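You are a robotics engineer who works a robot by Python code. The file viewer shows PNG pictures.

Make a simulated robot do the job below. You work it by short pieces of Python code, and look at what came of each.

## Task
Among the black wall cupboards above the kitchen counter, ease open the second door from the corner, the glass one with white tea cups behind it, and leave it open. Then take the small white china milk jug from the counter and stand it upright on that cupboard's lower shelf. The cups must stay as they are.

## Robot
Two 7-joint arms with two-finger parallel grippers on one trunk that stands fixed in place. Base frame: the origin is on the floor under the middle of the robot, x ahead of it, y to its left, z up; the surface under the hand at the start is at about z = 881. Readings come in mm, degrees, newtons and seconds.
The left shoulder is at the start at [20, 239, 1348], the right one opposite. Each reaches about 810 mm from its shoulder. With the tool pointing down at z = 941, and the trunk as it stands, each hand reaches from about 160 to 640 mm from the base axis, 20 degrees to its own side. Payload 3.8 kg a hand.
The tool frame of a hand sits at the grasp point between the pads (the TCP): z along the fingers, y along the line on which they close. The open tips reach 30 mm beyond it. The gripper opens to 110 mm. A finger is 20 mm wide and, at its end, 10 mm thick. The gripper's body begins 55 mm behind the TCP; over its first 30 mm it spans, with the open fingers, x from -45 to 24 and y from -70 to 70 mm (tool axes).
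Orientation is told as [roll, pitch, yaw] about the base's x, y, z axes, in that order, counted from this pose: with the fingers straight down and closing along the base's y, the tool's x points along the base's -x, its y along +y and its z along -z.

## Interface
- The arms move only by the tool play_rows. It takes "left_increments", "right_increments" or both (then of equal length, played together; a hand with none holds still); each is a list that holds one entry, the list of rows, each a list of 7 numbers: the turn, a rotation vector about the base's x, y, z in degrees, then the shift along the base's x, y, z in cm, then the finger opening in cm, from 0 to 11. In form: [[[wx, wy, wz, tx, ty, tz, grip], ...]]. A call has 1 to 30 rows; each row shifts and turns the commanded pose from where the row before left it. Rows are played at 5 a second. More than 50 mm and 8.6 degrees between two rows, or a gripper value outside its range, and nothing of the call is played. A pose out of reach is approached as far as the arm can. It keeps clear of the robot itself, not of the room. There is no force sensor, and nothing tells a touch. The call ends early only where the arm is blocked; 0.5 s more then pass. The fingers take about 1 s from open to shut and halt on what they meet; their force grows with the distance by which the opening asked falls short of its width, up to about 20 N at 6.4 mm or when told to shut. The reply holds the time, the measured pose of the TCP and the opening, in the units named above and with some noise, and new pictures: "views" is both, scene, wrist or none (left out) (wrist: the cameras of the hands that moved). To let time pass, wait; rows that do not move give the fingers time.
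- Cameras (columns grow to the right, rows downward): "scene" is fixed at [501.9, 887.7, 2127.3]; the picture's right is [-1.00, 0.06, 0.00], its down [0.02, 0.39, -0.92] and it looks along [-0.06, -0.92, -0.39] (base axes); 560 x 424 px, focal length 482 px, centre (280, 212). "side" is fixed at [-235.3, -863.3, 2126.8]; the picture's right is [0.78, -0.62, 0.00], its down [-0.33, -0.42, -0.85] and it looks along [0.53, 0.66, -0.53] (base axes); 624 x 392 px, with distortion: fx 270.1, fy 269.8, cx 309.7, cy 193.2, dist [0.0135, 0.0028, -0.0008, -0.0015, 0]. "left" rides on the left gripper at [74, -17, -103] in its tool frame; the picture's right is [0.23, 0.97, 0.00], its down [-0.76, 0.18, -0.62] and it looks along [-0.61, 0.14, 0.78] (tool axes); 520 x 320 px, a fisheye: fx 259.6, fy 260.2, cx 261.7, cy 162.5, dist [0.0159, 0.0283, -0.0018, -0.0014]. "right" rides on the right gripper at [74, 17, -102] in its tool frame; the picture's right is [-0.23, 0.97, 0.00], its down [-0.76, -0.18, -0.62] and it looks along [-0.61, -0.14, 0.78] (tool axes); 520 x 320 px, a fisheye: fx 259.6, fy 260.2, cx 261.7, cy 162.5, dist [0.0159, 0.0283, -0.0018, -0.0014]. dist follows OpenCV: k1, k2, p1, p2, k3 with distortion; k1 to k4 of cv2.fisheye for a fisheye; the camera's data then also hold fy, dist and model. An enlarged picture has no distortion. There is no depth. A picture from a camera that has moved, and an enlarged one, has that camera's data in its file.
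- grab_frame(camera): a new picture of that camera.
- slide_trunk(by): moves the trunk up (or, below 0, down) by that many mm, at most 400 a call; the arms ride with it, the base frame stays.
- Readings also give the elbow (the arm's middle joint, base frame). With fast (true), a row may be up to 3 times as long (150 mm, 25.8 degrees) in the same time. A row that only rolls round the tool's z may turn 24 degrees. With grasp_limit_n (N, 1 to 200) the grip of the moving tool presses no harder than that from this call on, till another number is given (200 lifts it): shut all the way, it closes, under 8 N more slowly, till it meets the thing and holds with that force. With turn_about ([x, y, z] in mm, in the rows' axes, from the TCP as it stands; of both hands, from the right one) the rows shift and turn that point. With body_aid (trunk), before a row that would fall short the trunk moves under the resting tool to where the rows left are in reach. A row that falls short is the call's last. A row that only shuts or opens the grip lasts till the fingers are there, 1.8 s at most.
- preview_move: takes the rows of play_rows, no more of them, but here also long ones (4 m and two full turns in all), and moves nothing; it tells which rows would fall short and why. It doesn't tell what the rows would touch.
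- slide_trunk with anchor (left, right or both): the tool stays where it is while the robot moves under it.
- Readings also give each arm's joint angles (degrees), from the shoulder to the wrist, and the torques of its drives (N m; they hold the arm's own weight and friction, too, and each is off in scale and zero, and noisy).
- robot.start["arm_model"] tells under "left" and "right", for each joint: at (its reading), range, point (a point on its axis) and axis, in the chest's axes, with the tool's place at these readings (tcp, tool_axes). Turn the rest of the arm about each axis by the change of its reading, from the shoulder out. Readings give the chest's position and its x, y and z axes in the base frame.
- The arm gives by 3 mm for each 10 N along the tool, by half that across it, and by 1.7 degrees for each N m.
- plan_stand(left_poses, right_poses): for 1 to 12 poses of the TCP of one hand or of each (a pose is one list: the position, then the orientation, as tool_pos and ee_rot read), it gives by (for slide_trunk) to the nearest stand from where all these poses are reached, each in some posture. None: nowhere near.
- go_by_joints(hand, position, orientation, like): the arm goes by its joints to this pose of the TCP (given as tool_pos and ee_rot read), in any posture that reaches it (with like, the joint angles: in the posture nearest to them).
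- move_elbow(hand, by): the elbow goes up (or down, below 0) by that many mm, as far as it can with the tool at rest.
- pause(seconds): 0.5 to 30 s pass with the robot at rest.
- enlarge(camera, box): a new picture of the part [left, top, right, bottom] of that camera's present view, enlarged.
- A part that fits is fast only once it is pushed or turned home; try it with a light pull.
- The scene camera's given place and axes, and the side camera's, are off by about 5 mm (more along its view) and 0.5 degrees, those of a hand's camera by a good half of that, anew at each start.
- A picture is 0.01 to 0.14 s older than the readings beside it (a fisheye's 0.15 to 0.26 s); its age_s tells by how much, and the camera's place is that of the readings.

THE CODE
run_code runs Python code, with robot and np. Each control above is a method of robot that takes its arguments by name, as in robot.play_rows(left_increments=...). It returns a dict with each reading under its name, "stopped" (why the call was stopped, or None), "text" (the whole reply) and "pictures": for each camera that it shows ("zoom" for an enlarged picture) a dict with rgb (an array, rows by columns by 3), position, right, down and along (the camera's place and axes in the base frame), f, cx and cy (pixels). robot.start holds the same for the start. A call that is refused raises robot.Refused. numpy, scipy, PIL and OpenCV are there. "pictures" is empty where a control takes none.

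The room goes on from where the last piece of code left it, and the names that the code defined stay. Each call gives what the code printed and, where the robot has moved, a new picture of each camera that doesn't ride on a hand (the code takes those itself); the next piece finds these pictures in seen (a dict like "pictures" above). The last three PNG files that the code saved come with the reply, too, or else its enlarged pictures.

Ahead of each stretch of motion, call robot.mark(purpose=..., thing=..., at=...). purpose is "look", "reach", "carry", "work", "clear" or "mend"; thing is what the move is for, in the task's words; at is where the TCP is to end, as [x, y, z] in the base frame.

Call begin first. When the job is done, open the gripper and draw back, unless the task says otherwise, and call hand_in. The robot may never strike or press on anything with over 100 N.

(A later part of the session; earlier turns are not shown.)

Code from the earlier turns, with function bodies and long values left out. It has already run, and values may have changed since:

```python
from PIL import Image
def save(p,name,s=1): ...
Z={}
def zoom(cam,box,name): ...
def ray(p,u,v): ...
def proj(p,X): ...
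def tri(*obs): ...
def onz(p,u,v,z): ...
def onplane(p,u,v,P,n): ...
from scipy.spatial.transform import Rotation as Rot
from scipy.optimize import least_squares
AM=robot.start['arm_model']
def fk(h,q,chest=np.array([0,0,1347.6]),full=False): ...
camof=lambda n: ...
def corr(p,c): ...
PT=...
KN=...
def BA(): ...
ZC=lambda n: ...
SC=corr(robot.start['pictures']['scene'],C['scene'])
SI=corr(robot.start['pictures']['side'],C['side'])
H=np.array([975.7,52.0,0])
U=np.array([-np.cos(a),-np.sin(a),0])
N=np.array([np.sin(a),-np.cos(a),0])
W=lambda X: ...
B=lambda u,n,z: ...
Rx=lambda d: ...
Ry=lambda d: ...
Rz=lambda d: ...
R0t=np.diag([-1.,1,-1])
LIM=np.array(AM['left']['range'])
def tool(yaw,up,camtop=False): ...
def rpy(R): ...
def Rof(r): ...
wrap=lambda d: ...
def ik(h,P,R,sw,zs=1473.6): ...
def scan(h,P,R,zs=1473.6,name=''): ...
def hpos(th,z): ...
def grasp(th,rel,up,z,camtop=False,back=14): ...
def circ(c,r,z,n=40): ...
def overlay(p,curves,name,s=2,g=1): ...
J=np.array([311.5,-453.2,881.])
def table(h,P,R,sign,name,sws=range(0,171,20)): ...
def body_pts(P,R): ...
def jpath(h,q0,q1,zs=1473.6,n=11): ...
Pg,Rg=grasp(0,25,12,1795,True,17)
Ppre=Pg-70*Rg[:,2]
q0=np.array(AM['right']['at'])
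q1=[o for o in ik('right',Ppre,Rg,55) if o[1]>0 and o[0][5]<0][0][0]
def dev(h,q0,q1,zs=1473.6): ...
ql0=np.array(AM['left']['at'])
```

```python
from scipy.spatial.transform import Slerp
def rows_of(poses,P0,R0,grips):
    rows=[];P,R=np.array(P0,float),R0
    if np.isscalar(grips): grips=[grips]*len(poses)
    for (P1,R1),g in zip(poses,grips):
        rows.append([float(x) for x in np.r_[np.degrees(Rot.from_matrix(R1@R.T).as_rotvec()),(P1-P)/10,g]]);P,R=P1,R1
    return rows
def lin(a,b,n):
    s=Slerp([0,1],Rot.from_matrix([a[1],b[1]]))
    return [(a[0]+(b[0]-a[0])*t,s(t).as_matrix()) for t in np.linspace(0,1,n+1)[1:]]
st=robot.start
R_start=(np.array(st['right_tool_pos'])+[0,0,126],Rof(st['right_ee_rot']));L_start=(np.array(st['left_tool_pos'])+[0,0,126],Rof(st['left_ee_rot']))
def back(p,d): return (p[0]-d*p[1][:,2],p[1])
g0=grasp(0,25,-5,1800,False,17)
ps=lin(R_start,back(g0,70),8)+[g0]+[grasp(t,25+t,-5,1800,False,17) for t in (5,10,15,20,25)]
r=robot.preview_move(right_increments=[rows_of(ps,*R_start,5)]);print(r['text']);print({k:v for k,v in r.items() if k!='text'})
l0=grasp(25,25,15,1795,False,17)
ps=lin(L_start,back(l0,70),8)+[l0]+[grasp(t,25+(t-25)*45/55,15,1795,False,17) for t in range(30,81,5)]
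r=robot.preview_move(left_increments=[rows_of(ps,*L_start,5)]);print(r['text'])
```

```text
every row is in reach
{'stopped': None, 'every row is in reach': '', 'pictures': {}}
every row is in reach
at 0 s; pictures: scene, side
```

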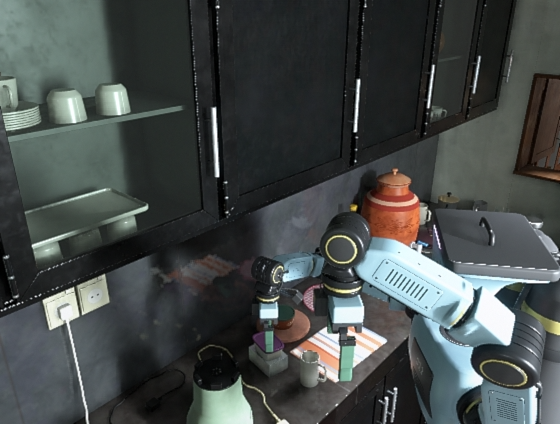

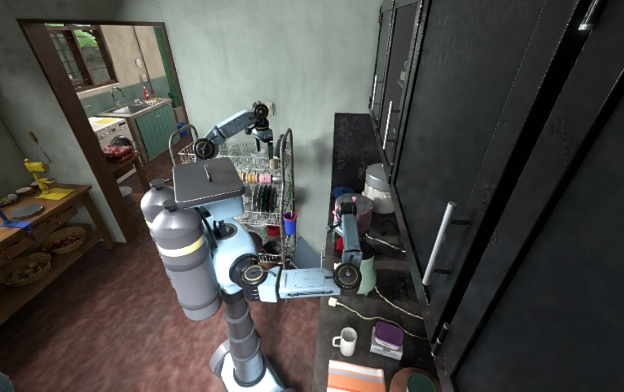

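```python
door=lin(R_start,back(g0,70),2)+[g0]+[grasp(t,25+t,-5,1800,False,17) for t in (12,25)]
door.append(back(door[-1],45))
for camtop,up in((False,-15),(True,-8)):
    Rj=tool(-39,up,camtop);jg=(J+[0,0,75]-18*Rj[:,2],Rj)
    pl=(B(455,100,1660)-18*Rj[:,2],Rj)
    ps=door+lin(door[-1],(jg[0]-70*Rj[:,2]+[0,0,30],Rj),8)+[jg]
    ps+=[(np.array([330,-420,1100.]),Rj),(np.array([430,-340,1350.]),Rj),(np.array([540,-260,1600.]),Rj),(B(455,-80,1690),Rj),pl]
    r=robot.preview_move(right_increments=[rows_of(ps,*R_start,5)]);print(camtop,len(ps),r['text'])
    table('right',*jg,1,'jug',range(20,171,20))
```

```text
False 20 right hand would fall short: row 9, 10, 11, 12, 13, 14, 15, 16, 17 (row 9: joint 4 at its end (1 is at the shoulder); short by 37.0 mm and 1.0 degrees; another posture of the arm reaches the last pose; with body_aid the robot looks for a place from which the rows are in reach)
jug [ 298. -442.  961.]
    20 [-26.  11.   3.  87.  87.  34. -62.] m 34 elbow [ -92. -301. 1176.]
    40 [-25.  24. -12.  87. 100.  49. -60.] m 41 elbow [ -79. -364. 1192.]
    60 [-20.  36. -30.  87. 112.  62. -55.] m 46 elbow [ -46. -418. 1212.]
    60 [160. 144. 150.  87. 112.  62. -55.] m -3 elbow [ -46. -418. 1212.]
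    80 [ -8.  46. -52.  87. 123.  75. -48.] m 40 elbow [   4. -456. 1234.]
    80 [172. 134. 128.  87. 123.  75. -48.] m -2 elbow [   4. -456. 1234.]
    100 [ 10.  51. -81.  87. 136.  86. -39.] m 28 elbow [  65. -473. 1255.]
    120 [  31.   50. -113.   87.  150.   95.  -28.] m 14 elbow [ 129. -468. 1272.]
    140 [  47.   42. -139.   87.  166.  100.  -15.] m -2 elbow [ 188. -441. 1284.]
True 20 right hand would fall short: row 9, 10, 11, 12, 13, 14, 15, 16, 17, 18, 19, 20 (row 9: joint 4 at its end (1 is at the shoulder); short by 38.0 mm and 7.0 degrees; another posture of the arm reaches the last pose; with body_aid the robot looks for a place from which the rows are in reach)
jug [ 298. -442.  959.]
    20 [-24.  11.   2.  80.  72.  41. 133.] m 34 elbow [ -81. -299. 1172.]
    40 [-22.  23. -14.  80.  89.  54. 130.] m 42 elbow [ -68. -357. 1185.]
    60 [-17.  34. -33.  80. 103.  67. 132.] m 40 elbow [ -36. -407. 1203.]
    60 [163. 146. 147.  80. 103.  67. 132.] m 0 elbow [ -36. -407. 1203.]
    80 [ -6.  43. -55.  80. 117.  79. 137.] m 35 elbow [  11. -441. 1221.]
    80 [174. 137. 125.  80. 117.  79. 137.] m -4 elbow [  11. -441. 1221.]
    100 [ 11.  48. -83.  80. 131.  90. 144.] m 25 elbow [  67. -457. 1239.]
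    120 [  28.   46. -112.   80.  147.   99.  154.] m 16 elbow [ 126. -452. 1254.]
    140 [  42.   39. -137.   80.  165.  105.  167.] m -1 elbow [ 181. -426. 1264.]
at 0 s; pictures: scene, side
```

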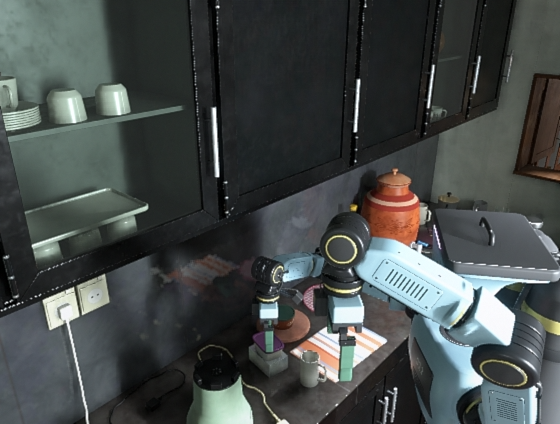

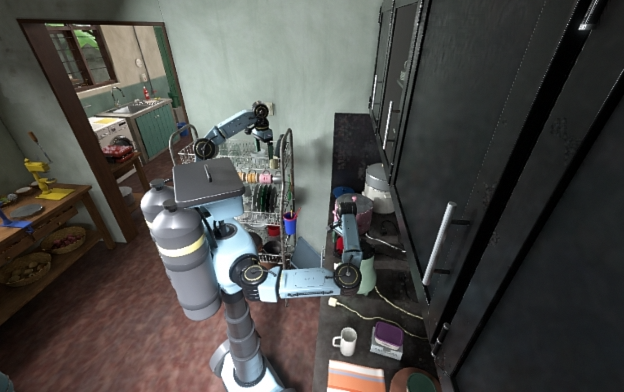

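```python
def hand_cloud(P,R,op=110,jug=False):
    L=[]
    for s in(1,-1):
        for z in(30,0,-30,-55):
            for x in(-10,10): L.append([x,s*(op/2+12),z])
        for z in(-55,-85):
            for x in(-45,24): L.append([x,s*70,z])
        for x in(55,95):
            for z in(-85,-125): L.append([x,s*35,z])
    for z in(-130,-190,-230):
        for t in np.radians(np.arange(0,360,45)): L.append([48*np.cos(t),48*np.sin(t),z])
    return P+np.array(L,float)@R.T
def boxd(X,lo,hi):
    d=np.maximum(np.maximum(np.array(lo)-X,X-np.array(hi)),0);return np.linalg.norm(d,axis=1).min()
def Wn(X): return np.c_[(X-H)@U,(X-H)@N,X[:,2]]
def clear(P,R,th,op=110):
    X=hand_cloud(P,R,op);w=Wn(X);wd=Wn((X-H)@Rz(th).T+H)
    return dict(door=round(min(boxd(wd,[0,6,1575],[545,28,2400]),boxd(wd,[505,-34,1720],[520,6,1900]))),cup=round(boxd(w,[-600,0,1545],[2000,330,2400])),ctr=round(boxd(w,[-600,-250,0],[2000,330,881])),mixer=round(boxd(w,[400,-230,881],[600,-20,1150])),jug=round(boxd(w,[790,-178,881],[865,-72,993])))
def sol(h,p,sw,sign):
    return max([o for o in ik(h,*p,sw) if np.sign(o[0][5])==sign and o[0][1]<100],key=lambda o:o[1])[0]
pw=back(grasp(25,50,-5,1800,False,17),45)
qa=sol('right',pw,130,1)
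Rj=tool(-39,-8,True);jg=(J+[0,0,75]-18*Rj[:,2],Rj);jpre=(jg[0]-80*Rj[:,2]+[0,0,60],Rj)
qb=sol('right',jpre,35,-1);print(qa,qb,dev('right',qa,qb))
for t in np.linspace(0,1,13):
    q=qa+(qb-qa)*t;P_,R_,pts,_=fk('right',q,np.array([0,0,1473.6]),True)
    print(round(t,2),np.round(P_),'z',np.round(R_[:,2],1),'wrist',np.round(pts[5]),clear(P_,R_,25,40))
print('mixer top',tri((SC,217,371),(robot.start['pictures']['right'],303,183)))
```

```text
[ 133.8   12.5  -73.5   91.1 -137.   114.3 -109.3] [-38.7  22.4 -13.4 105.  -88.3 -59.1 -62.2] (np.float64(319.99134865333156), np.float64(0.0), np.float64(1166.2308769041956))
0.0 [ 426.  -73. 1805.] z [ 0.9 -0.3 -0.1] wrist [ 249.   -7. 1822.] {'door': 31, 'cup': 255, 'ctr': 845, 'mixer': 584, 'jug': 787}
0.08 [ 492.  -26. 1720.] z [ 1.  -0.  -0.3] wrist [ 311.  -20. 1776.] {'door': 27, 'cup': 239, 'ctr': 776, 'mixer': 514, 'jug': 742}
0.17 [ 526.   19. 1635.] z [ 0.9  0.3 -0.4] wrist [ 364.  -36. 1718.] {'door': 35, 'cup': 237, 'ctr': 707, 'mixer': 447, 'jug': 701}
0.25 [ 538.   54. 1562.] z [ 0.7  0.6 -0.5] wrist [ 407.  -53. 1650.] {'door': 50, 'cup': 233, 'ctr': 642, 'mixer': 382, 'jug': 666}
0.33 [ 538.   73. 1505.] z [ 0.5  0.8 -0.4] wrist [ 437.  -73. 1573.] {'door': 15, 'cup': 238, 'ctr': 577, 'mixer': 316, 'jug': 621}
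0.42 [ 538.   72. 1458.] z [ 0.5  0.9 -0.2] wrist [ 452.  -94. 1490.] {'door': 43, 'cup': 212, 'ctr': 517, 'mixer': 255, 'jug': 535}
0.5 [ 542.   49. 1412.] z [0.5 0.9 0. ] wrist [ 449. -117. 1404.] {'door': 124, 'cup': 231, 'ctr': 447, 'mixer': 181, 'jug': 452}
0.58 [ 545.    4. 1358.] z [0.6 0.8 0.2] wrist [ 428. -141. 1319.] {'door': 167, 'cup': 253, 'ctr': 380, 'mixer': 114, 'jug': 365}
0.67 [ 538.  -61. 1291.] z [0.8 0.6 0.3] wrist [ 389. -166. 1239.] {'door': 214, 'cup': 288, 'ctr': 304, 'mixer': 39, 'jug': 278}
0.75 [ 509. -139. 1212.] z [0.9 0.3 0.2] wrist [ 332. -192. 1169.] {'door': 292, 'cup': 342, 'ctr': 236, 'mixer': 7, 'jug': 198}
0.83 [ 450. -225. 1133.] z [ 1.  -0.   0.1] wrist [ 261. -219. 1113.] {'door': 376, 'cup': 392, 'ctr': 191, 'mixer': 0, 'jug': 144}
0.92 [ 357. -312. 1067.] z [ 0.9 -0.3 -0. ] wrist [ 178. -246. 1075.] {'door': 457, 'cup': 447, 'ctr': 140, 'mixer': 55, 'jug': 35}
1.0 [ 236. -392. 1030.] z [ 0.8 -0.6 -0.1] wrist [  90. -274. 1056.] {'door': 540, 'cup': 490, 'ctr': 112, 'mixer': 177, 'jug': 23}
mixer top (array([ 616.6, -222.6, 1145.2]), [0.6, 0.6])
at 0 s; pictures: none, as the robot has not moved
```

```python
print('head',tri((SC,435,210),(SI,243,192)),tri((SC,451,267),(SI,227,158)))
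from scipy.interpolate import BSpline
from scipy.optimize import minimize
def rotb(ax,d):
    c,s=np.cos(np.radians(d)),np.sin(np.radians(d));R=np.zeros((len(d),3,3))
    i,j,k={'x':(0,1,2),'y':(1,2,0),'z':(2,0,1)}[ax]
    R[:,i,i]=1;R[:,j,j]=c;R[:,k,k]=c;R[:,j,k]=-s;R[:,k,j]=s;return R
def fkb(h,Q,zs=1473.6):
    s=1 if h=='left' else -1;S=np.array([20,238.8*s,zs])
    R3=rotb('y',-Q[:,0])@rotb('x',s*Q[:,1])@rotb('z',s*Q[:,2]);E=S+R3@np.array([29.5,0,-322.4])
    R4=R3@rotb('y',-Q[:,3]);Wr=E+R4@np.array([-29.5,0,-297.6])
    R=R4@rotb('z',s*Q[:,4])@rotb('y',-Q[:,5])@rotb('z',s*Q[:,6])@R0t
    return Wr+190*R[:,:,2],R,E,Wr
def sdbox(X,lo,hi):
    d=np.maximum(np.array(lo)-X,X-np.array(hi));return np.linalg.norm(np.maximum(d,0),axis=-1)+np.minimum(d.max(-1),0)
def Wb(X): return np.stack([(X-H)@U,(X-H)@N,X[...,2]],-1)
def dists(P,R,E,Wr,th,op):
    loc=hand_cloud(np.zeros(3),np.eye(3),op);X=P[:,None]+np.einsum('nij,kj->nki',R,loc)
    w=Wb(X);wd=Wb((X-H)@Rz(th).T+H)
    D=dict(door=np.minimum(sdbox(wd,[0,6,1575],[545,28,2400]),sdbox(wd,[505,-34,1720],[520,6,1900])).min(1),cup=sdbox(w,[-600,0,1545],[2000,330,2400]).min(1),
      ctr=sdbox(w,[-600,-250,0],[2000,330,881]).min(1),mixer=sdbox(w,[350,-160,881],[570,40,1160]).min(1),jug=sdbox(w,[790,-178,881],[865,-72,993]).min(1),tea=sdbox(w,[720,-20,881],[870,130,1020]).min(1))
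    A=np.concatenate([X,(E[:,None]+(Wr-E)[:,None]*np.linspace(0,1,4)[None,:,None])],1)
    pad=np.r_[np.zeros(X.shape[1]),np.full(4,55)]
    D['self']=(np.minimum(sdbox(A,[-200,-130,900],[125,130,1620]),sdbox(A,[-130,-140,1620],[150,140,1800]))-pad).min(1)
    return D
def optpath(h,qa,qb,th,op,marg,n=30,k=5,init=None,wq=1.2,wr=2.0):
    m=k+2;t=np.r_[[0]*3,np.linspace(0,1,m-2),[1]*3];Bm=BSpline.design_matrix(np.linspace(0,1,n+1),t,3).toarray()
    x0=(np.linspace(qa,qb,m)[1:-1] if init is None else init).ravel()
    def Qof(x): return Bm@np.vstack([qa,x.reshape(k,7),qb])
    def res(x):
        Q=Qof(x);P,R,E,Wr=fkb(h,Q);D=dists(P,R,E,Wr,th,op)
        r=[np.diff(P,axis=0).ravel(),wr*40*np.diff(R,axis=0).ravel(),wq*np.diff(Q,axis=0).ravel(),3*np.diff(P,2,axis=0).ravel(),
           10*np.maximum(0,LIM[:,0]+12-Q[2:-2]).ravel(),10*np.maximum(0,Q[2:-2]-LIM[:,1]+12).ravel()]
        for key,v in D.items():
            mg=marg.get(key,60);s=np.linspace(0,1,n+1)
            mg=np.minimum(mg,np.minimum(v[0]+400*s,v[-1]+400*(1-s)))
            r.append(4*np.maximum(0,mg-v))
        return np.concatenate(r)
    s=least_squares(res,x0,max_nfev=150);Q=Qof(s.x);return Q,s.cost
def show(h,Q,th,op,step=3):
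    P,R,E,Wr=fkb(h,Q);D=dists(P,R,E,Wr,th,op)
    print('len',round(np.linalg.norm(np.diff(P,axis=0),axis=1).sum()),'rot',round(np.degrees(Rot.from_matrix(R[1:]@R[:-1].transpose(0,2,1)).magnitude()).sum()),{k:round(v.min()) for k,v in D.items()})
    for i in range(0,len(Q),step): print('  ',np.round(P[i]),'z',np.round(R[i,:,2],1),'q',np.round(Q[i]))
qb=sol('right',jpre,35,-1)
QB,c=optpath('right',qa,qb,25,40,{'self':25});print('B down',c);show('right',QB,25,40)
preA=back(grasp(0,25,10,1795,True,17),70)
QA,c=optpath('right',q0,sol('right',preA,60,-1),0,80,{'self':25});print('A up',c);show('right',QA,0,80)
pwA=back(grasp(25,50,10,1795,True,17),45)
QA2,c=optpath('right',sol('right',pwA,60,-1),qb,25,40,{'self':25});print('A down',c);show('right',QA2,25,40)
```

```text
head (array([  58.1, -157.3, 1670.8]), [0.7, 0.7]) (array([ 127. ,  117.2, 1671.2]), [0.2, 0.2])
B down 23064.162658832625
len 923 rot 256 {'door': 31, 'cup': 193, 'ctr': 112, 'mixer': 97, 'jug': 23, 'tea': 149, 'self': 23}
   [ 426.  -73. 1805.] z [ 0.9 -0.3 -0.1] q [ 134.   13.  -73.   91. -137.  114. -109.]
   [ 391.  -67. 1713.] z [ 0.8  0.1 -0.5] q [136.  26. -74. 103. -97.  98. -83.]
   [ 393.  -64. 1623.] z [ 0.7  0.5 -0.6] q [117.  40. -67. 119. -94.  78. -78.]
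   [ 401.  -65. 1539.] z [ 0.5  0.8 -0.4] q [  88.   51.  -58.  130. -101.   54.  -83.]
   [ 405.  -78. 1460.] z [ 0.4  0.9 -0.1] q [  58.   58.  -50.  133. -104.   28.  -91.]
   [ 404. -111. 1380.] z [0.5 0.8 0.1] q [  28.   60.  -44.  132. -106.    2.  -97.]
   [ 385. -155. 1306.] z [0.7 0.6 0.3] q [   2.   57.  -38.  129. -107.  -20.  -96.]
   [ 354. -212. 1238.] z [0.9 0.3 0.3] q [ -18.   50.  -31.  126. -107.  -37.  -90.]
   [ 317. -273. 1170.] z [ 1.  -0.   0.2] q [ -31.   41.  -25.  121. -105.  -49.  -81.]
   [ 277. -333. 1100.] z [ 0.9 -0.3  0. ] q [ -38.   31.  -20.  113. -100.  -56.  -71.]
   [ 236. -392. 1030.] z [ 0.8 -0.6 -0.1] q [-39.  22. -13. 105. -88. -59. -62.]
A up 6788.156102264631
len 385 rot 204 {'door': 61, 'cup': 54, 'ctr': 490, 'mixer': 212, 'jug': 419, 'tea': 381, 'self': 137}
   [ 466. -239. 1401.] z [ 0.  0. -1.] q [  92.   44.  -72.   95.  -87.  109. -128.]
   [ 468. -236. 1438.] z [ 0.2  0.3 -0.9] q [  94.   54.  -71.  100.  -78.   91. -124.]
   [ 470. -233. 1475.] z [ 0.3  0.6 -0.7] q [  95.   63.  -71.  105.  -70.   71. -121.]
   [ 472. -230. 1512.] z [ 0.5  0.8 -0.5] q [  94.   70.  -71.  110.  -61.   50. -119.]
   [ 477. -229. 1550.] z [ 0.6  0.8 -0.2] q [  91.   75.  -72.  113.  -51.   30. -120.]
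   [ 483. -232. 1588.] z [0.7 0.7 0.1] q [  89.   76.  -72.  117.  -40.   10. -122.]
   [ 489. -234. 1628.] z [0.7 0.6 0.4] q [  87.   73.  -70.  121.  -28.  -11. -125.]
   [ 494. -237. 1666.] z [0.8 0.4 0.5] q [  86.   68.  -65.  124.  -17.  -33. -128.]
   [ 500. -241. 1704.] z [0.9 0.1 0.5] q [  87.   58.  -59.  124.   -6.  -56. -132.]
   [ 504. -247. 1742.] z [ 0.9 -0.2  0.4] q [  90.   45.  -51.  119.    1.  -78. -136.]
   [ 512. -259. 1780.] z [ 0.9 -0.3  0.2] q [  96.   31.  -42.  106.    5.  -95. -138.]
A down 14618.599491022396
len 864 rot 73 {'door': 29, 'cup': 249, 'ctr': 112, 'mixer': 119, 'jug': 23, 'tea': 149, 'self': 25}
   [ 427.  -74. 1784.] z [ 0.9 -0.3  0.2] q [  89.  -15.  -30.  104.  -38. -108. -164.]
   [ 394.  -66. 1702.] z [ 0.8 -0.4  0.4] q [  71.  -10.  -45.  121.  -54. -101. -158.]
   [ 378.  -84. 1623.] z [ 0.8 -0.4  0.5] q [  54.   -5.  -52.  129.  -71.  -93. -151.]
   [ 373. -118. 1546.] z [ 0.7 -0.5  0.5] q [  39.    2.  -55.  131.  -84.  -89. -141.]
   [ 370. -159. 1469.] z [ 0.7 -0.5  0.5] q [  25.   12.  -54.  132.  -92.  -87. -128.]
   [ 363. -204. 1396.] z [ 0.7 -0.6  0.5] q [  12.   20.  -49.  131.  -95.  -85. -115.]
   [ 351. -248. 1323.] z [ 0.7 -0.6  0.4] q [  -2.   25.  -42.  129.  -95.  -84. -103.]
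   [ 332. -290. 1250.] z [ 0.7 -0.6  0.3] q [-15.  27. -34. 126. -93. -81. -92.]
   [ 304. -328. 1177.] z [ 0.8 -0.6  0.2] q [-26.  27. -26. 121. -91. -76. -81.]
   [ 272. -360. 1103.] z [ 0.8 -0.6  0. ] q [-34.  25. -19. 114. -90. -68. -71.]
   [ 236. -392. 1030.] z [ 0.8 -0.6 -0.1] q [-39.  22. -13. 105. -88. -59. -62.]
at 0 s; pictures: none, as the robot has not moved
```

```python
def poses_of(h,Q): P,R,_,_=fkb(h,Q);return list(zip(P,R))
PA=poses_of('right',QA);PA2=poses_of('right',QA2)
gA=lambda t:grasp(t,25+t,10,1795,True,17)
ps=PA[3::3]+[gA(0),gA(12),gA(25),pwA]+PA2[6::6]+[jg]
Rm=tool(-25,-8,True)
ps+=[(np.array([340,-400,1100.]),Rj),(np.array([440,-290,1300.]),Rm),(np.array([520,-230,1500.]),Rm),(B(455,-100,1690),Rm),(B(455,100,1660)-18*Rj[:,2],Rj)]
r=robot.preview_move(right_increments=[rows_of(ps,*R_start,5)]);print(len(ps),r['text'])
# same end reached by the other wrist posture?
for t in (0,12,25): table('right',*gA(t),-1,f'door {t}',range(30,101,20))
rr=np.array(rows_of(PA[1:],*PA[0],5));print(np.linalg.norm(rr[:,:3],axis=1),np.linalg.norm(rr[:,3:6],axis=1))
```

```text
25 every row is in reach
door 0 [ 576. -283. 1792.]
    30 [  87.   16.  -22.   91.   -9.  -81. -157.] m 15 elbow [ 334. -317. 1485.]
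    50 [  95.   28.  -39.   91.    2.  -82. -142.] m 30 elbow [ 311. -373. 1520.]
    70 [ 107.   37.  -60.   91.   13.  -80. -127.] m 35 elbow [ 278. -411. 1567.]
    70 [ -73.  143.  120.   91.   13.  -80. -127.] m -7 elbow [ 278. -411. 1567.]
    90 [ 124.   41.  -86.   91.   24.  -75. -113.] m 40 elbow [ 238. -427. 1622.]
    90 [ -56.  139.   94.   91.   24.  -75. -113.] m 8 elbow [ 238. -427. 1622.]
door 12 [ 514. -196. 1792.]
    30 [  84.   -4.  -16.  101.  -27.  -91. -168.] m 4 elbow [ 342. -211. 1471.]
    50 [  90.   10.  -30.  101.  -14.  -97. -153.] m 18 elbow [ 340. -281. 1500.]
    70 [ 100.   22.  -46.  101.    1.  -99. -137.] m 16 elbow [ 319. -339. 1545.]
    90 [ 113.   30.  -65.  101.   15.  -97. -121.] m 18 elbow [ 284. -378. 1600.]
    90 [ -67.  150.  115.  101.   15.  -97. -121.] m -3 elbow [ 284. -378. 1600.]
door 25 [ 468.  -89. 1792.]
    30 [  83.  -28.  -14.   99.  -51.  -89. -175.] m -5 elbow [ 302.  -80. 1465.]
    50 [  88.  -15.  -26.   99.  -37. -100. -164.] m 8 elbow [ 330. -145. 1488.]
    70 [  96.   -2.  -38.   99.  -21. -108. -150.] m 7 elbow [ 338. -208. 1528.]
    90 [ 106.    8.  -53.   99.   -4. -111. -133.] m 4 elbow [ 325. -261. 1580.]
[7.5 7.6 7.6 7.6 7.5 7.4 7.3 7.2 7.1 7.  6.9 6.9 6.8 6.8 6.7 6.6 6.5 6.4 6.3 6.2 6.2 6.2 6.2 6.3 6.4 6.4 6.5 6.6 6.6 6.7] [1.2 1.2 1.2 1.2 1.3 1.3 1.3 1.2 1.2 1.2 1.2 1.3 1.3 1.3 1.3 1.3 1.3 1.3 1.3 1.3 1.3 1.3 1.3 1.3 1.3 1.3 1.3 1.3 1.3 1.4]
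at 0 s; pictures: scene, side
```

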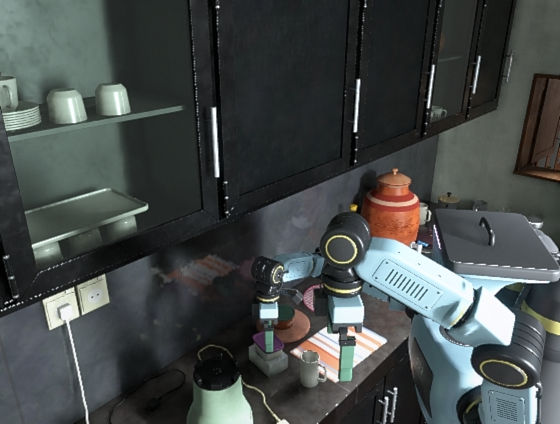

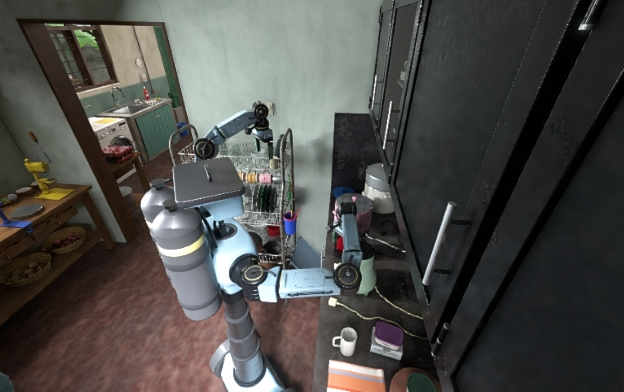

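```python
S={}
def upd(r):
    for h in('left','right'):
        if f'{h}_tool_pos' in r: S[h]=(np.array(r[f'{h}_tool_pos']),Rof(r[f'{h}_ee_rot']));S[h+'q']=np.array(r[f'{h}_joint angles']);S[h+'o']=r[f'{h}_opening']
    if 'chest position' in r: S['zs']=r['chest position'][2]
    print(r['stopped'],r['text']);return r
robot.mark(purpose='reach',thing='handle of the glass cupboard door',at=[float(x) for x in gA(0)[0]])
r=upd(robot.slide_trunk(by=126))
rows=rows_of(PA[1:],*S['right'],list(np.linspace(11,3.6,30)))
pv=robot.preview_move(right_increments=[rows]);print(pv['text'])
if 'every row is in reach' in pv['text']:
    r=upd(robot.play_rows(right_increments=[rows],views='wrist'))
    print('aim',PA[-1][0],rpy(PA[-1][1]))
    Z['r_pre']=r['pictures']['right'];save(Z['r_pre'],'a.png',2)
```

```text
None time_s: 2.1
left_tool_pos: [360.6, 239.0, 1733.0]
left_ee_rot: [0.1, -0.2, 0.1]
left_opening: 109.9
left_joint angles: [166.6, 17.8, -145.2, 61.0, -24.7, 115.4, -158.6]
left_joint torques: [9.03, -2.24, 2.32, -4.73, 0.08, 0.15, 0.02]
left_elbow: [113.4, 320.1, 1771.7]
right_tool_pos: [466.1, -239.0, 1400.6]
right_ee_rot: [0.0, -0.1, 0.0]
right_opening: 110.1
right_joint angles: [91.8, 43.9, -71.4, 95.4, -86.7, 109.6, -127.7]
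right_joint torques: [19.34, 0.33, 8.67, 1.09, 0.27, 0.21, -0.09]
right_elbow: [271.7, -441.6, 1490.2]
trunk travel left (down, up): [-570.0, 0.0]
chest position: [0.2, -0.1, 1472.5]
chest axes: [[1.0, 0.0, -0.0002], [0.0, 1.0, 0.0001], [0.0002, -0.0001, 1.0]]
every row is in reach
None time_s: 8.7
left_tool_pos: [360.1, 239.3, 1733.4]
left_ee_rot: [0.1, -0.2, 0.1]
left_opening: 109.9
left_joint angles: [166.6, 17.9, -145.1, 61.4, -24.7, 115.2, -158.5]
left_joint torques: [9.08, -1.66, 2.38, -5.0, 0.06, 0.08, 0.02]
left_elbow: [119.4, 325.1, 1771.6]
right_tool_pos: [510.0, -257.1, 1781.2]
right_ee_rot: [-178.3, 80.0, -18.7]
right_opening: 35.9
right_joint angles: [129.5, 44.2, -88.0, 106.0, 27.9, -85.9, -108.3]
right_joint torques: [14.29, -2.31, 7.03, -1.13, -1.22, 0.45, -0.12]
right_elbow: [215.2, -442.1, 1631.9]
right joints allow a turn about the tool's z of: [360.0, -90.0]
trunk travel left (down, up): [-570.0, 0.0]
chest position: [0.6, -0.3, 1473.4]
chest axes: [[1.0, 0.0, 0.0001], [0.0, 1.0, -0.0002], [-0.0001, 0.0002, 1.0]]
aim [ 511.7 -259.  1779.9] [-180.    80.   -20.4]
at 9 s; pictures: scene, side, a.png
```

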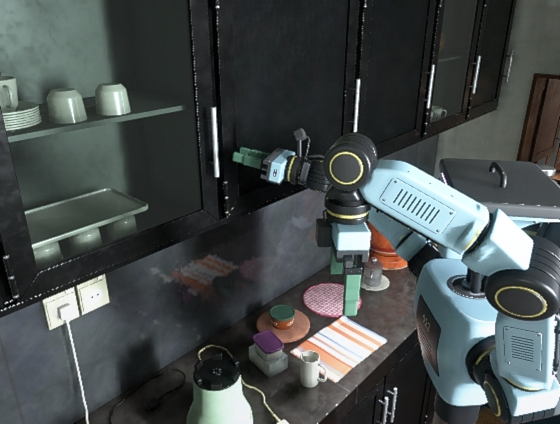

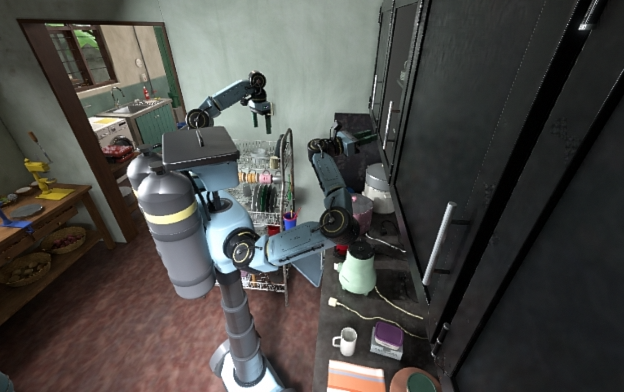

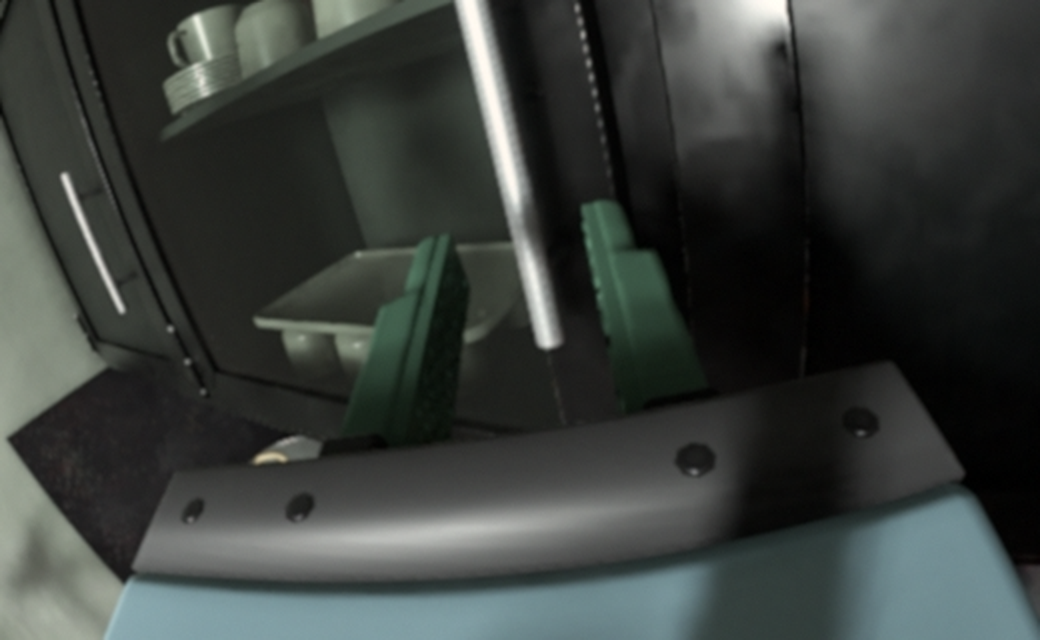

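```python
r=robot.grab_frame(camera='right');Z['r_pre']=r['pictures']['right']
hc=[np.array([hpos(0,z) for z in np.linspace(1723.4,1898.4,12)]),np.array([B(0,0,z) for z in np.linspace(1595,1686.5,5)]),np.array([B(540,6.6,z) for z in np.linspace(1578,1950,22)])]
zoom('right',[180,0,340,190],'r_handle');zoom('right',[60,100,280,230],'r_in')
overlay(ZC('r_handle'),hc,'a.png',2,.6);overlay(ZC('r_in'),hc,'b.png',2,.6)
zoom('side',[335,100,405,160],'si_pre');zoom('scene',[200,110,300,190],'sc_pre')
Pn,Rn=S['right']
tips=[np.array([Pn+Rn@np.array([x,s*y,30]) for x,y in((-10,18),(10,18),(10,28),(-10,28),(-10,18))]) for s in(1,-1)]
a_=overlay(ZC('si_pre'),tips+hc,None,2,.7);b_=overlay(ZC('sc_pre'),tips+hc,None,2,.7)
Image.fromarray(np.vstack([a_[:,:1120],b_])).save('c.png')
```

```text
r_handle (520, 520, 3) {'position': array([ 399.9, -236. , 1833.8]), 'right': array([-0.3, -0.9, -0.2]), 'down': array([-0.4,  0.3, -0.9]), 'along': array([ 0.9, -0.2, -0.5]), 'f': 614.5, 'cx': 264.8, 'cy': 452.4, 'age_s': 0.243}
r_in (520, 520, 3) {'position': array([ 399.9, -236. , 1833.8]), 'right': array([-0.3, -0.9, -0.2]), 'down': array([-0.4,  0.3, -0.9]), 'along': array([ 0.9, -0.2, -0.5]), 'f': 494.1, 'cx': 484.2, 'cy': 253.5, 'age_s': 0.243}
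si_pre (388, 624, 3) {'position': array([-235.3, -863.3, 2126.8]), 'right': array([ 0.8, -0.6,  0. ]), 'down': array([-0.3, -0.4, -0.8]), 'along': array([ 0.5,  0.7, -0.5]), 'f': 1750.3, 'cx': -78.6, 'cy': 603.4, 'age_s': 0.036}
sc_pre (424, 560, 3) {'position': array([ 501.9,  887.7, 2127.3]), 'right': array([-1. ,  0.1,  0. ]), 'down': array([ 0. ,  0.4, -0.9]), 'along': array([-0.1, -0.9, -0.4]), 'f': 2555.8, 'cx': 439.0, 'cy': 540.6, 'age_s': 0.035}
at 9 s; pictures: si_pre.png, sc_pre.png, c.png
```

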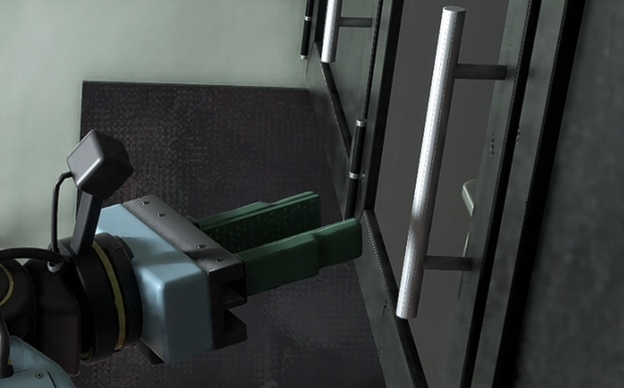

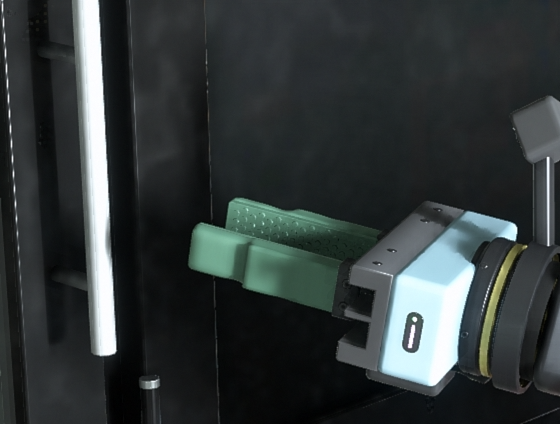

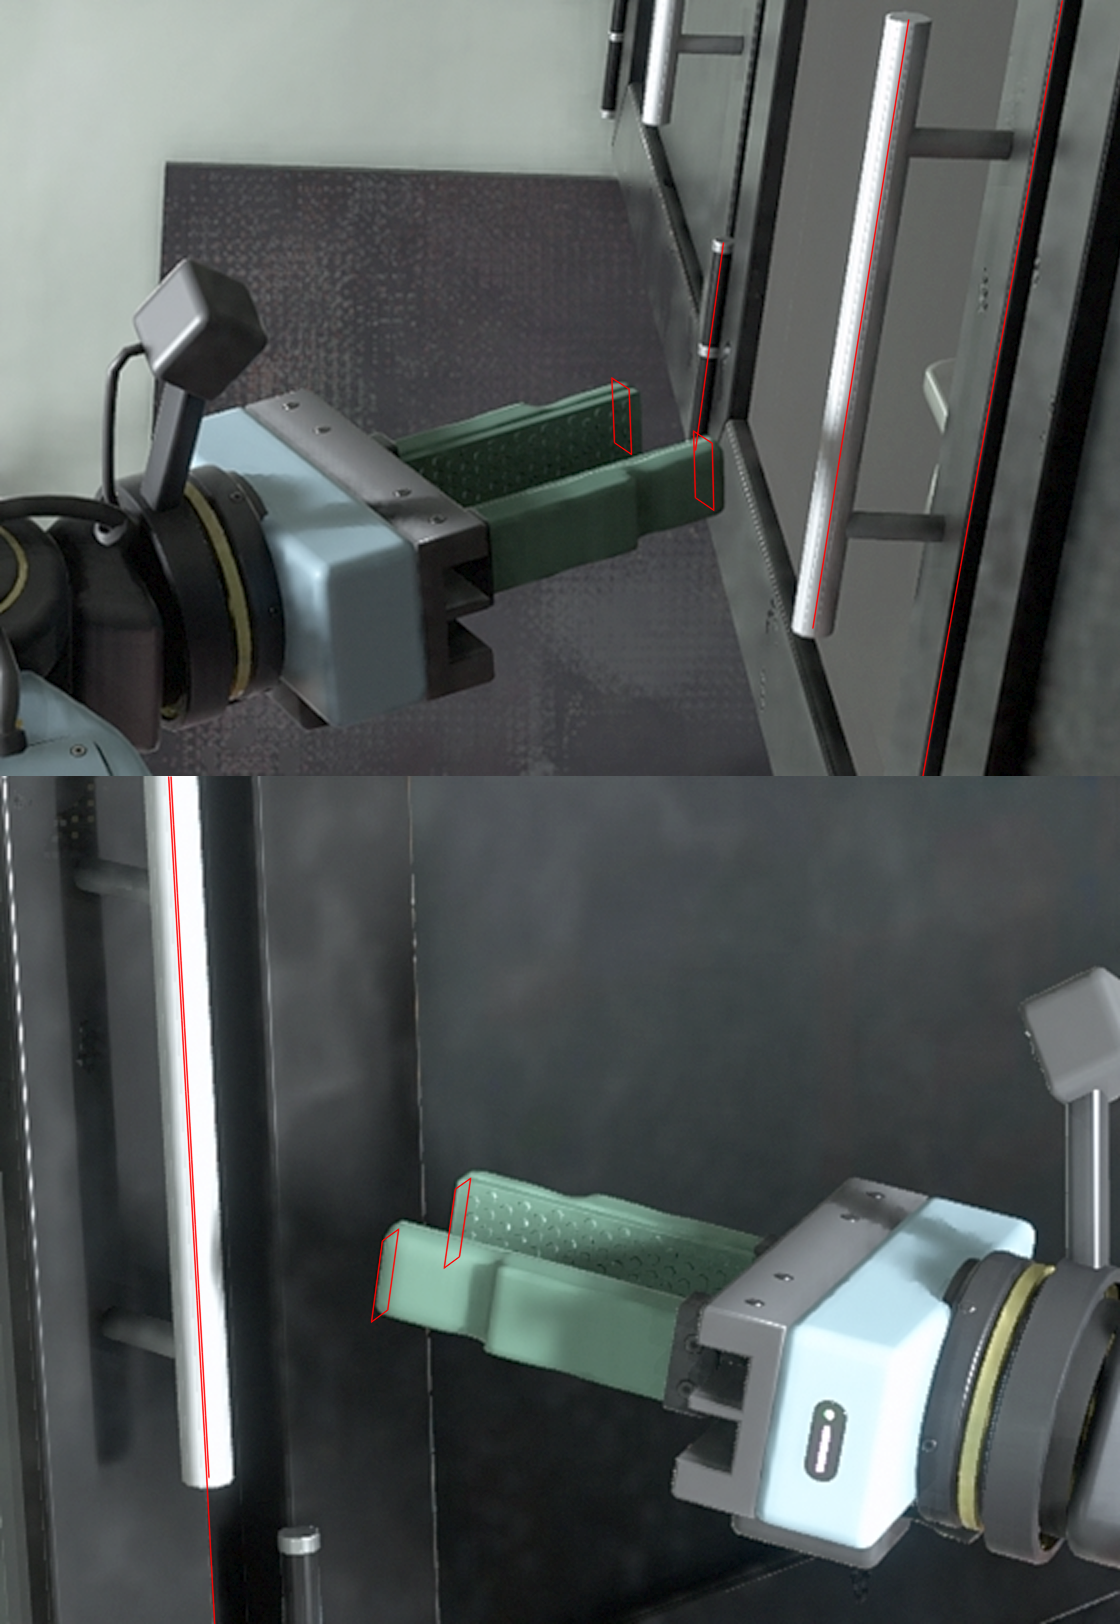

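View /workdir/runs/start0/a.png

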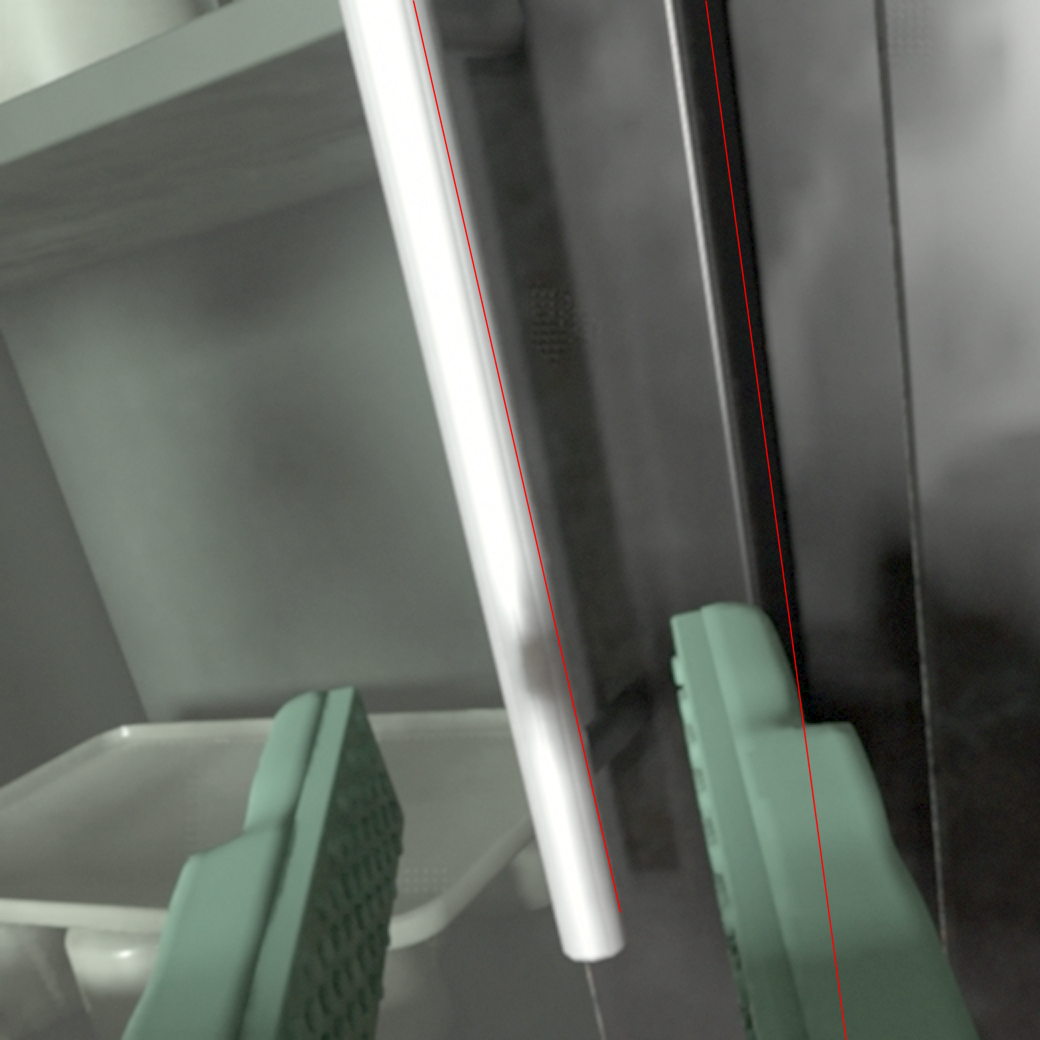

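View /workdir/runs/start0/b.png

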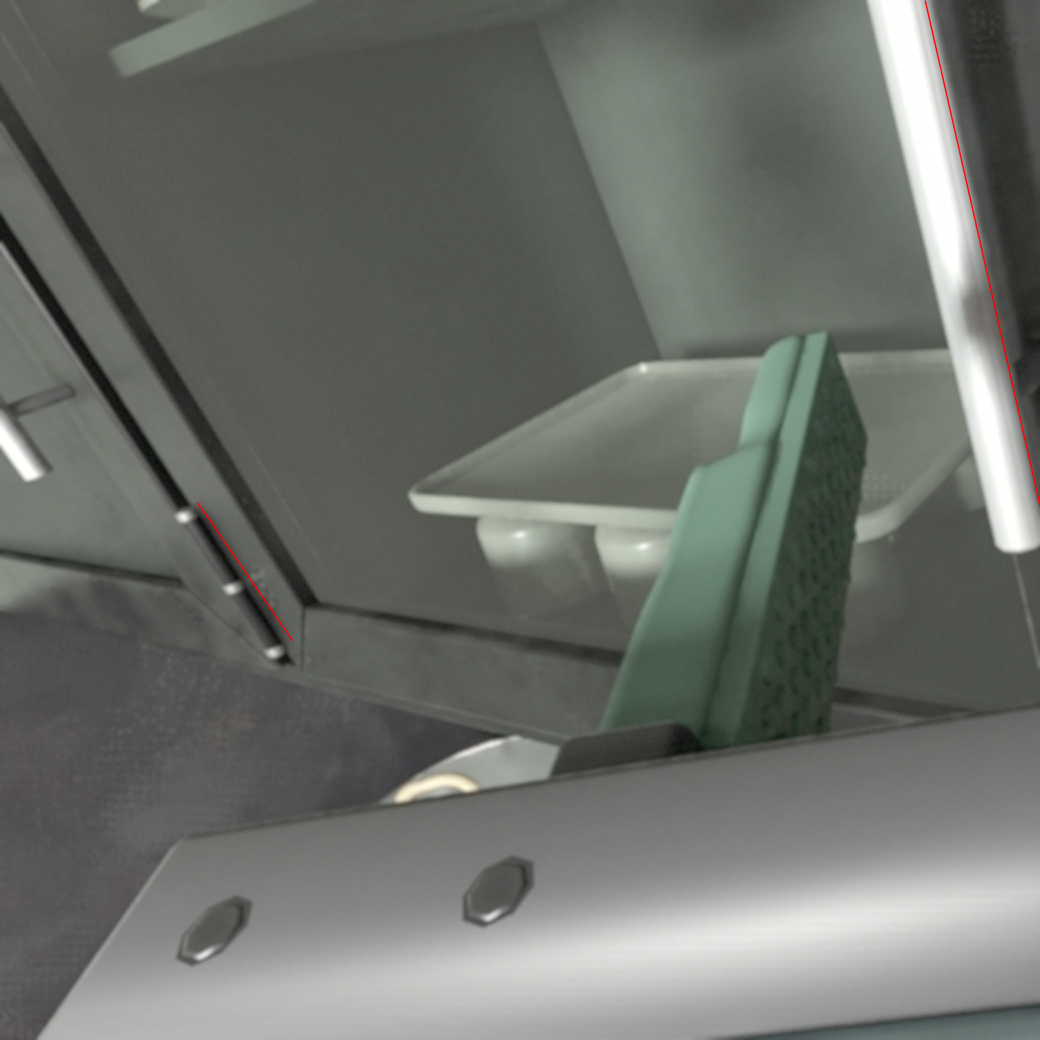

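```python
h2=lambda u,v:((u-.5)/2,(v-.5)/2)
Z['r_0']=robot.start['pictures']['right']
T=lambda x,y,z:Pn+Rn@np.array([x,y,z])
P0_,R0_=np.array(st['right_tool_pos']),Rof(st['right_ee_rot'])
KN+=[('r_handle',*h2(672,617),T(10,18,30)),('r_handle',*h2(355,688),T(10,-18,30)),('r_handle',*h2(403,822),T(-10,-18,30)),
     ('r_0',*h2(716,181),P0_+R0_@[10,55,30]),('r_0',*h2(336,262),P0_+R0_@[10,-55,30]),('r_0',*h2(360,310),P0_+R0_@[-10,-55,30]),
     ('si_pre',*h2(640,391),T(10,-18,30)),('si_pre',*h2(723,478),T(0,28,30)),('sc_pre',*h2(378,1274-776),T(0,-28,30)),('sc_pre',*h2(456,1186-776),T(10,18,30))]
PT['hbot'].append(('r_handle',*h2(593,944)))
PT['hinT'].append(('r_in',*h2(186,514)));PT['hinM'].append(('r_in',*h2(232,588)));PT['hinB'].append(('r_in',*h2(276,654)))
PT['postB'].append(('r_handle',*h2(640,697)))
PT['trayFL']=[('r_in',*h2(412,494)),('si_pre',*h2(926,378))]
C,P,fun=BA()
np.set_printoptions(precision=2,suppress=True,linewidth=160)
print(C);[print(k,v,W(v)) for k,v in P.items()];print(np.round(fun,1))
```

```text
{'scene': array([-0.53, -0.12, -0.12,  2.92,  2.94, -7.66]), 'side': array([ 0.04,  0.1 , -0.06, -0.95, -1.62,  3.08]), 'right': array([ 0.11,  0.12, -0.03, -1.45, -2.8 ,  4.76]), 'left': array([-0.1 ,  0.35, -0.09, -0.13, -0.01,  0.86])}
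htop [ 592.51 -283.41 1897.82] [ 508.35  -30.24 1897.82]
hbot [ 592.73 -282.92 1722.92] [ 507.85  -30.43 1722.92]
hinT [ 973.42   55.14 1686.24] [  -0.58   -3.83 1686.24]
hinM [ 973.27   55.66 1639.62] [  -0.84   -4.31 1639.62]
hinB [ 973.14   55.59 1595.52] [  -0.7    -4.35 1595.52]
postT [ 615.88 -307.78 1865.52] [ 508.82    3.53 1865.52]
postB [ 615.45 -307.86 1756.03] [ 509.19    3.27 1756.03]
rim [ 312.44 -450.25  994.21] [ 824.91 -108.09  994.21]
towA [ 218.8  -436.2   885.35] [ 881.72 -183.85  885.35]
towB [ 369.6  -605.63  888.14] [893.31  42.67 888.14]
seam [ 176.5  -391.14  882.71] [ 880.2  -245.63  882.71]
plug [ 417.44 -238.22  899.91] [ 601.27 -185.34  899.91]
trayFL [ 991.45  -41.79 1650.94] [  54.64   77.84 1650.94]
[-1.1 -0.2 -0.2  0.7  0.7 -1.1  0.1  0.2 -0.1 -0.2 -0.4  0.4  0.4  0.4 -0.1 -0.7 -1.3  1.2 -0.4  1.3 -0.3 -0.1 -0.   0.2 -0.5  0.4 -0.4 -0.3 -0.3  0.7 -1.
 -0.2  0.7 -0.4 -0.  -0.  -0.1  0.9 -1.1 -0.2 -0.  -0.  -0.4 -0.   0.2 -0.2  0.   0.1  0.1 -0.   0.5 -0.7  0.9  0.3  0.1 -0.2 -0.3 -1.2  0.5 -0.1 -0.2  0.5
  1.1 -1.2 -0.2  0.2  0.3  0.5  0.7  0.6 -0.9  0.3  0.1 -0.1 -0.4 -0.4  0.3 -0.5 -0.4 -0.1 -1.   0.3 -0.9  0.5  0.1  0.8  0.6  0.3  1.  -0.1  0.6 -0.1 -0.7
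 -0.3 -0.1  0.  -0.1  0.1  0.4  0.8  0.  -0.6  0.4  0.  -0.8  0.4  1.2  0.3  0.3 -0.2 -0.6 -0.8 -0.8 -0.6 -0.6 -1.5 -0.   0.1  0.2  1.9  0.6  1.2  1.   2.
  0.1  0.1  0.3  0.4  0.1  0.3  0.3 -0.6 -0.2 -0.5  0.3 -0.5  0.4  0.1]
at 9 s; pictures: none, as the robot has not moved
```

```python
np.set_printoptions(precision=1,suppress=True,linewidth=160)
H=np.array([973.3,55.5,0]);HREL=np.array([592.6,-283.1,0])-H
def hpos(th,z): 
    p=H+Rz(-th)@HREL;p[2]=z;return p
print(W(hpos(0,0)))
g=grasp(0,25,10,1797,True,16)
cur=S['right'];mid=back(g,45)
ps=[lin(cur,mid,2)[0],mid,back(g,26),back(g,11),back(g,3),g]
robot.mark(purpose='reach',thing='handle of the glass cupboard door',at=[float(x) for x in g[0]])
rows=rows_of(ps,*cur,3.4)+[[0,0,0,0,0,0,0]]
r=upd(robot.play_rows(right_increments=[rows],views='wrist'));print('aim',g[0])
zoom('side',[345,100,405,150],'si_g');zoom('right',[200,60,330,190],'r_g')
```

```text
[508.8 -26.2   0. ]
None time_s: 11.1
left_tool_pos: [360.1, 238.8, 1733.5]
left_ee_rot: [0.1, -0.2, 0.1]
left_opening: 109.9
left_joint angles: [166.6, 17.9, -145.1, 61.4, -24.7, 115.2, -158.5]
left_joint torques: [9.11, -1.92, 2.24, -4.79, 0.03, 0.05, 0.04]
left_elbow: [119.4, 325.1, 1771.6]
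right_tool_pos: [578.4, -278.4, 1793.6]
right_ee_rot: [179.9, 80.1, -20.5]
right_opening: 11.8
right_joint angles: [126.0, 40.1, -88.7, 90.3, 25.2, -74.3, -111.6]
right_joint torques: [16.97, -3.38, 7.34, -0.53, -1.0, 0.67, -0.16]
right_elbow: [233.2, -423.0, 1627.6]
right joints allow a turn about the tool's z of: [360.0, -90.0]
trunk travel left (down, up): [-570.0, 0.0]
chest position: [0.6, -0.7, 1473.4]
chest axes: [[1.0, 0.0, 0.0001], [0.0, 1.0, 0.0001], [-0.0001, -0.0001, 1.0]]
aim [ 577.8 -277.6 1794.2]
si_g (388, 624, 3) {'position': array([-235.3, -863.3, 2126.8]), 'right': array([ 0.8, -0.6,  0. ]), 'down': array([-0.3, -0.4, -0.8]), 'along': array([ 0.5,  0.7, -0.5]), 'f': 2100.9, 'cx': -195.7, 'cy': 724.2, 'age_s': 0.051}
r_g (520, 520, 3) {'position': array([ 467. , -255.7, 1847.7]), 'right': array([-0.3, -0.9, -0.2]), 'down': array([-0.4,  0.3, -0.9]), 'along': array([ 0.9, -0.2, -0.5]), 'f': 967.3, 'cx': 246.0, 'cy': 412.3, 'age_s': 0.225}
at 11 s; pictures: scene, side, si_g.png, r_g.png
```

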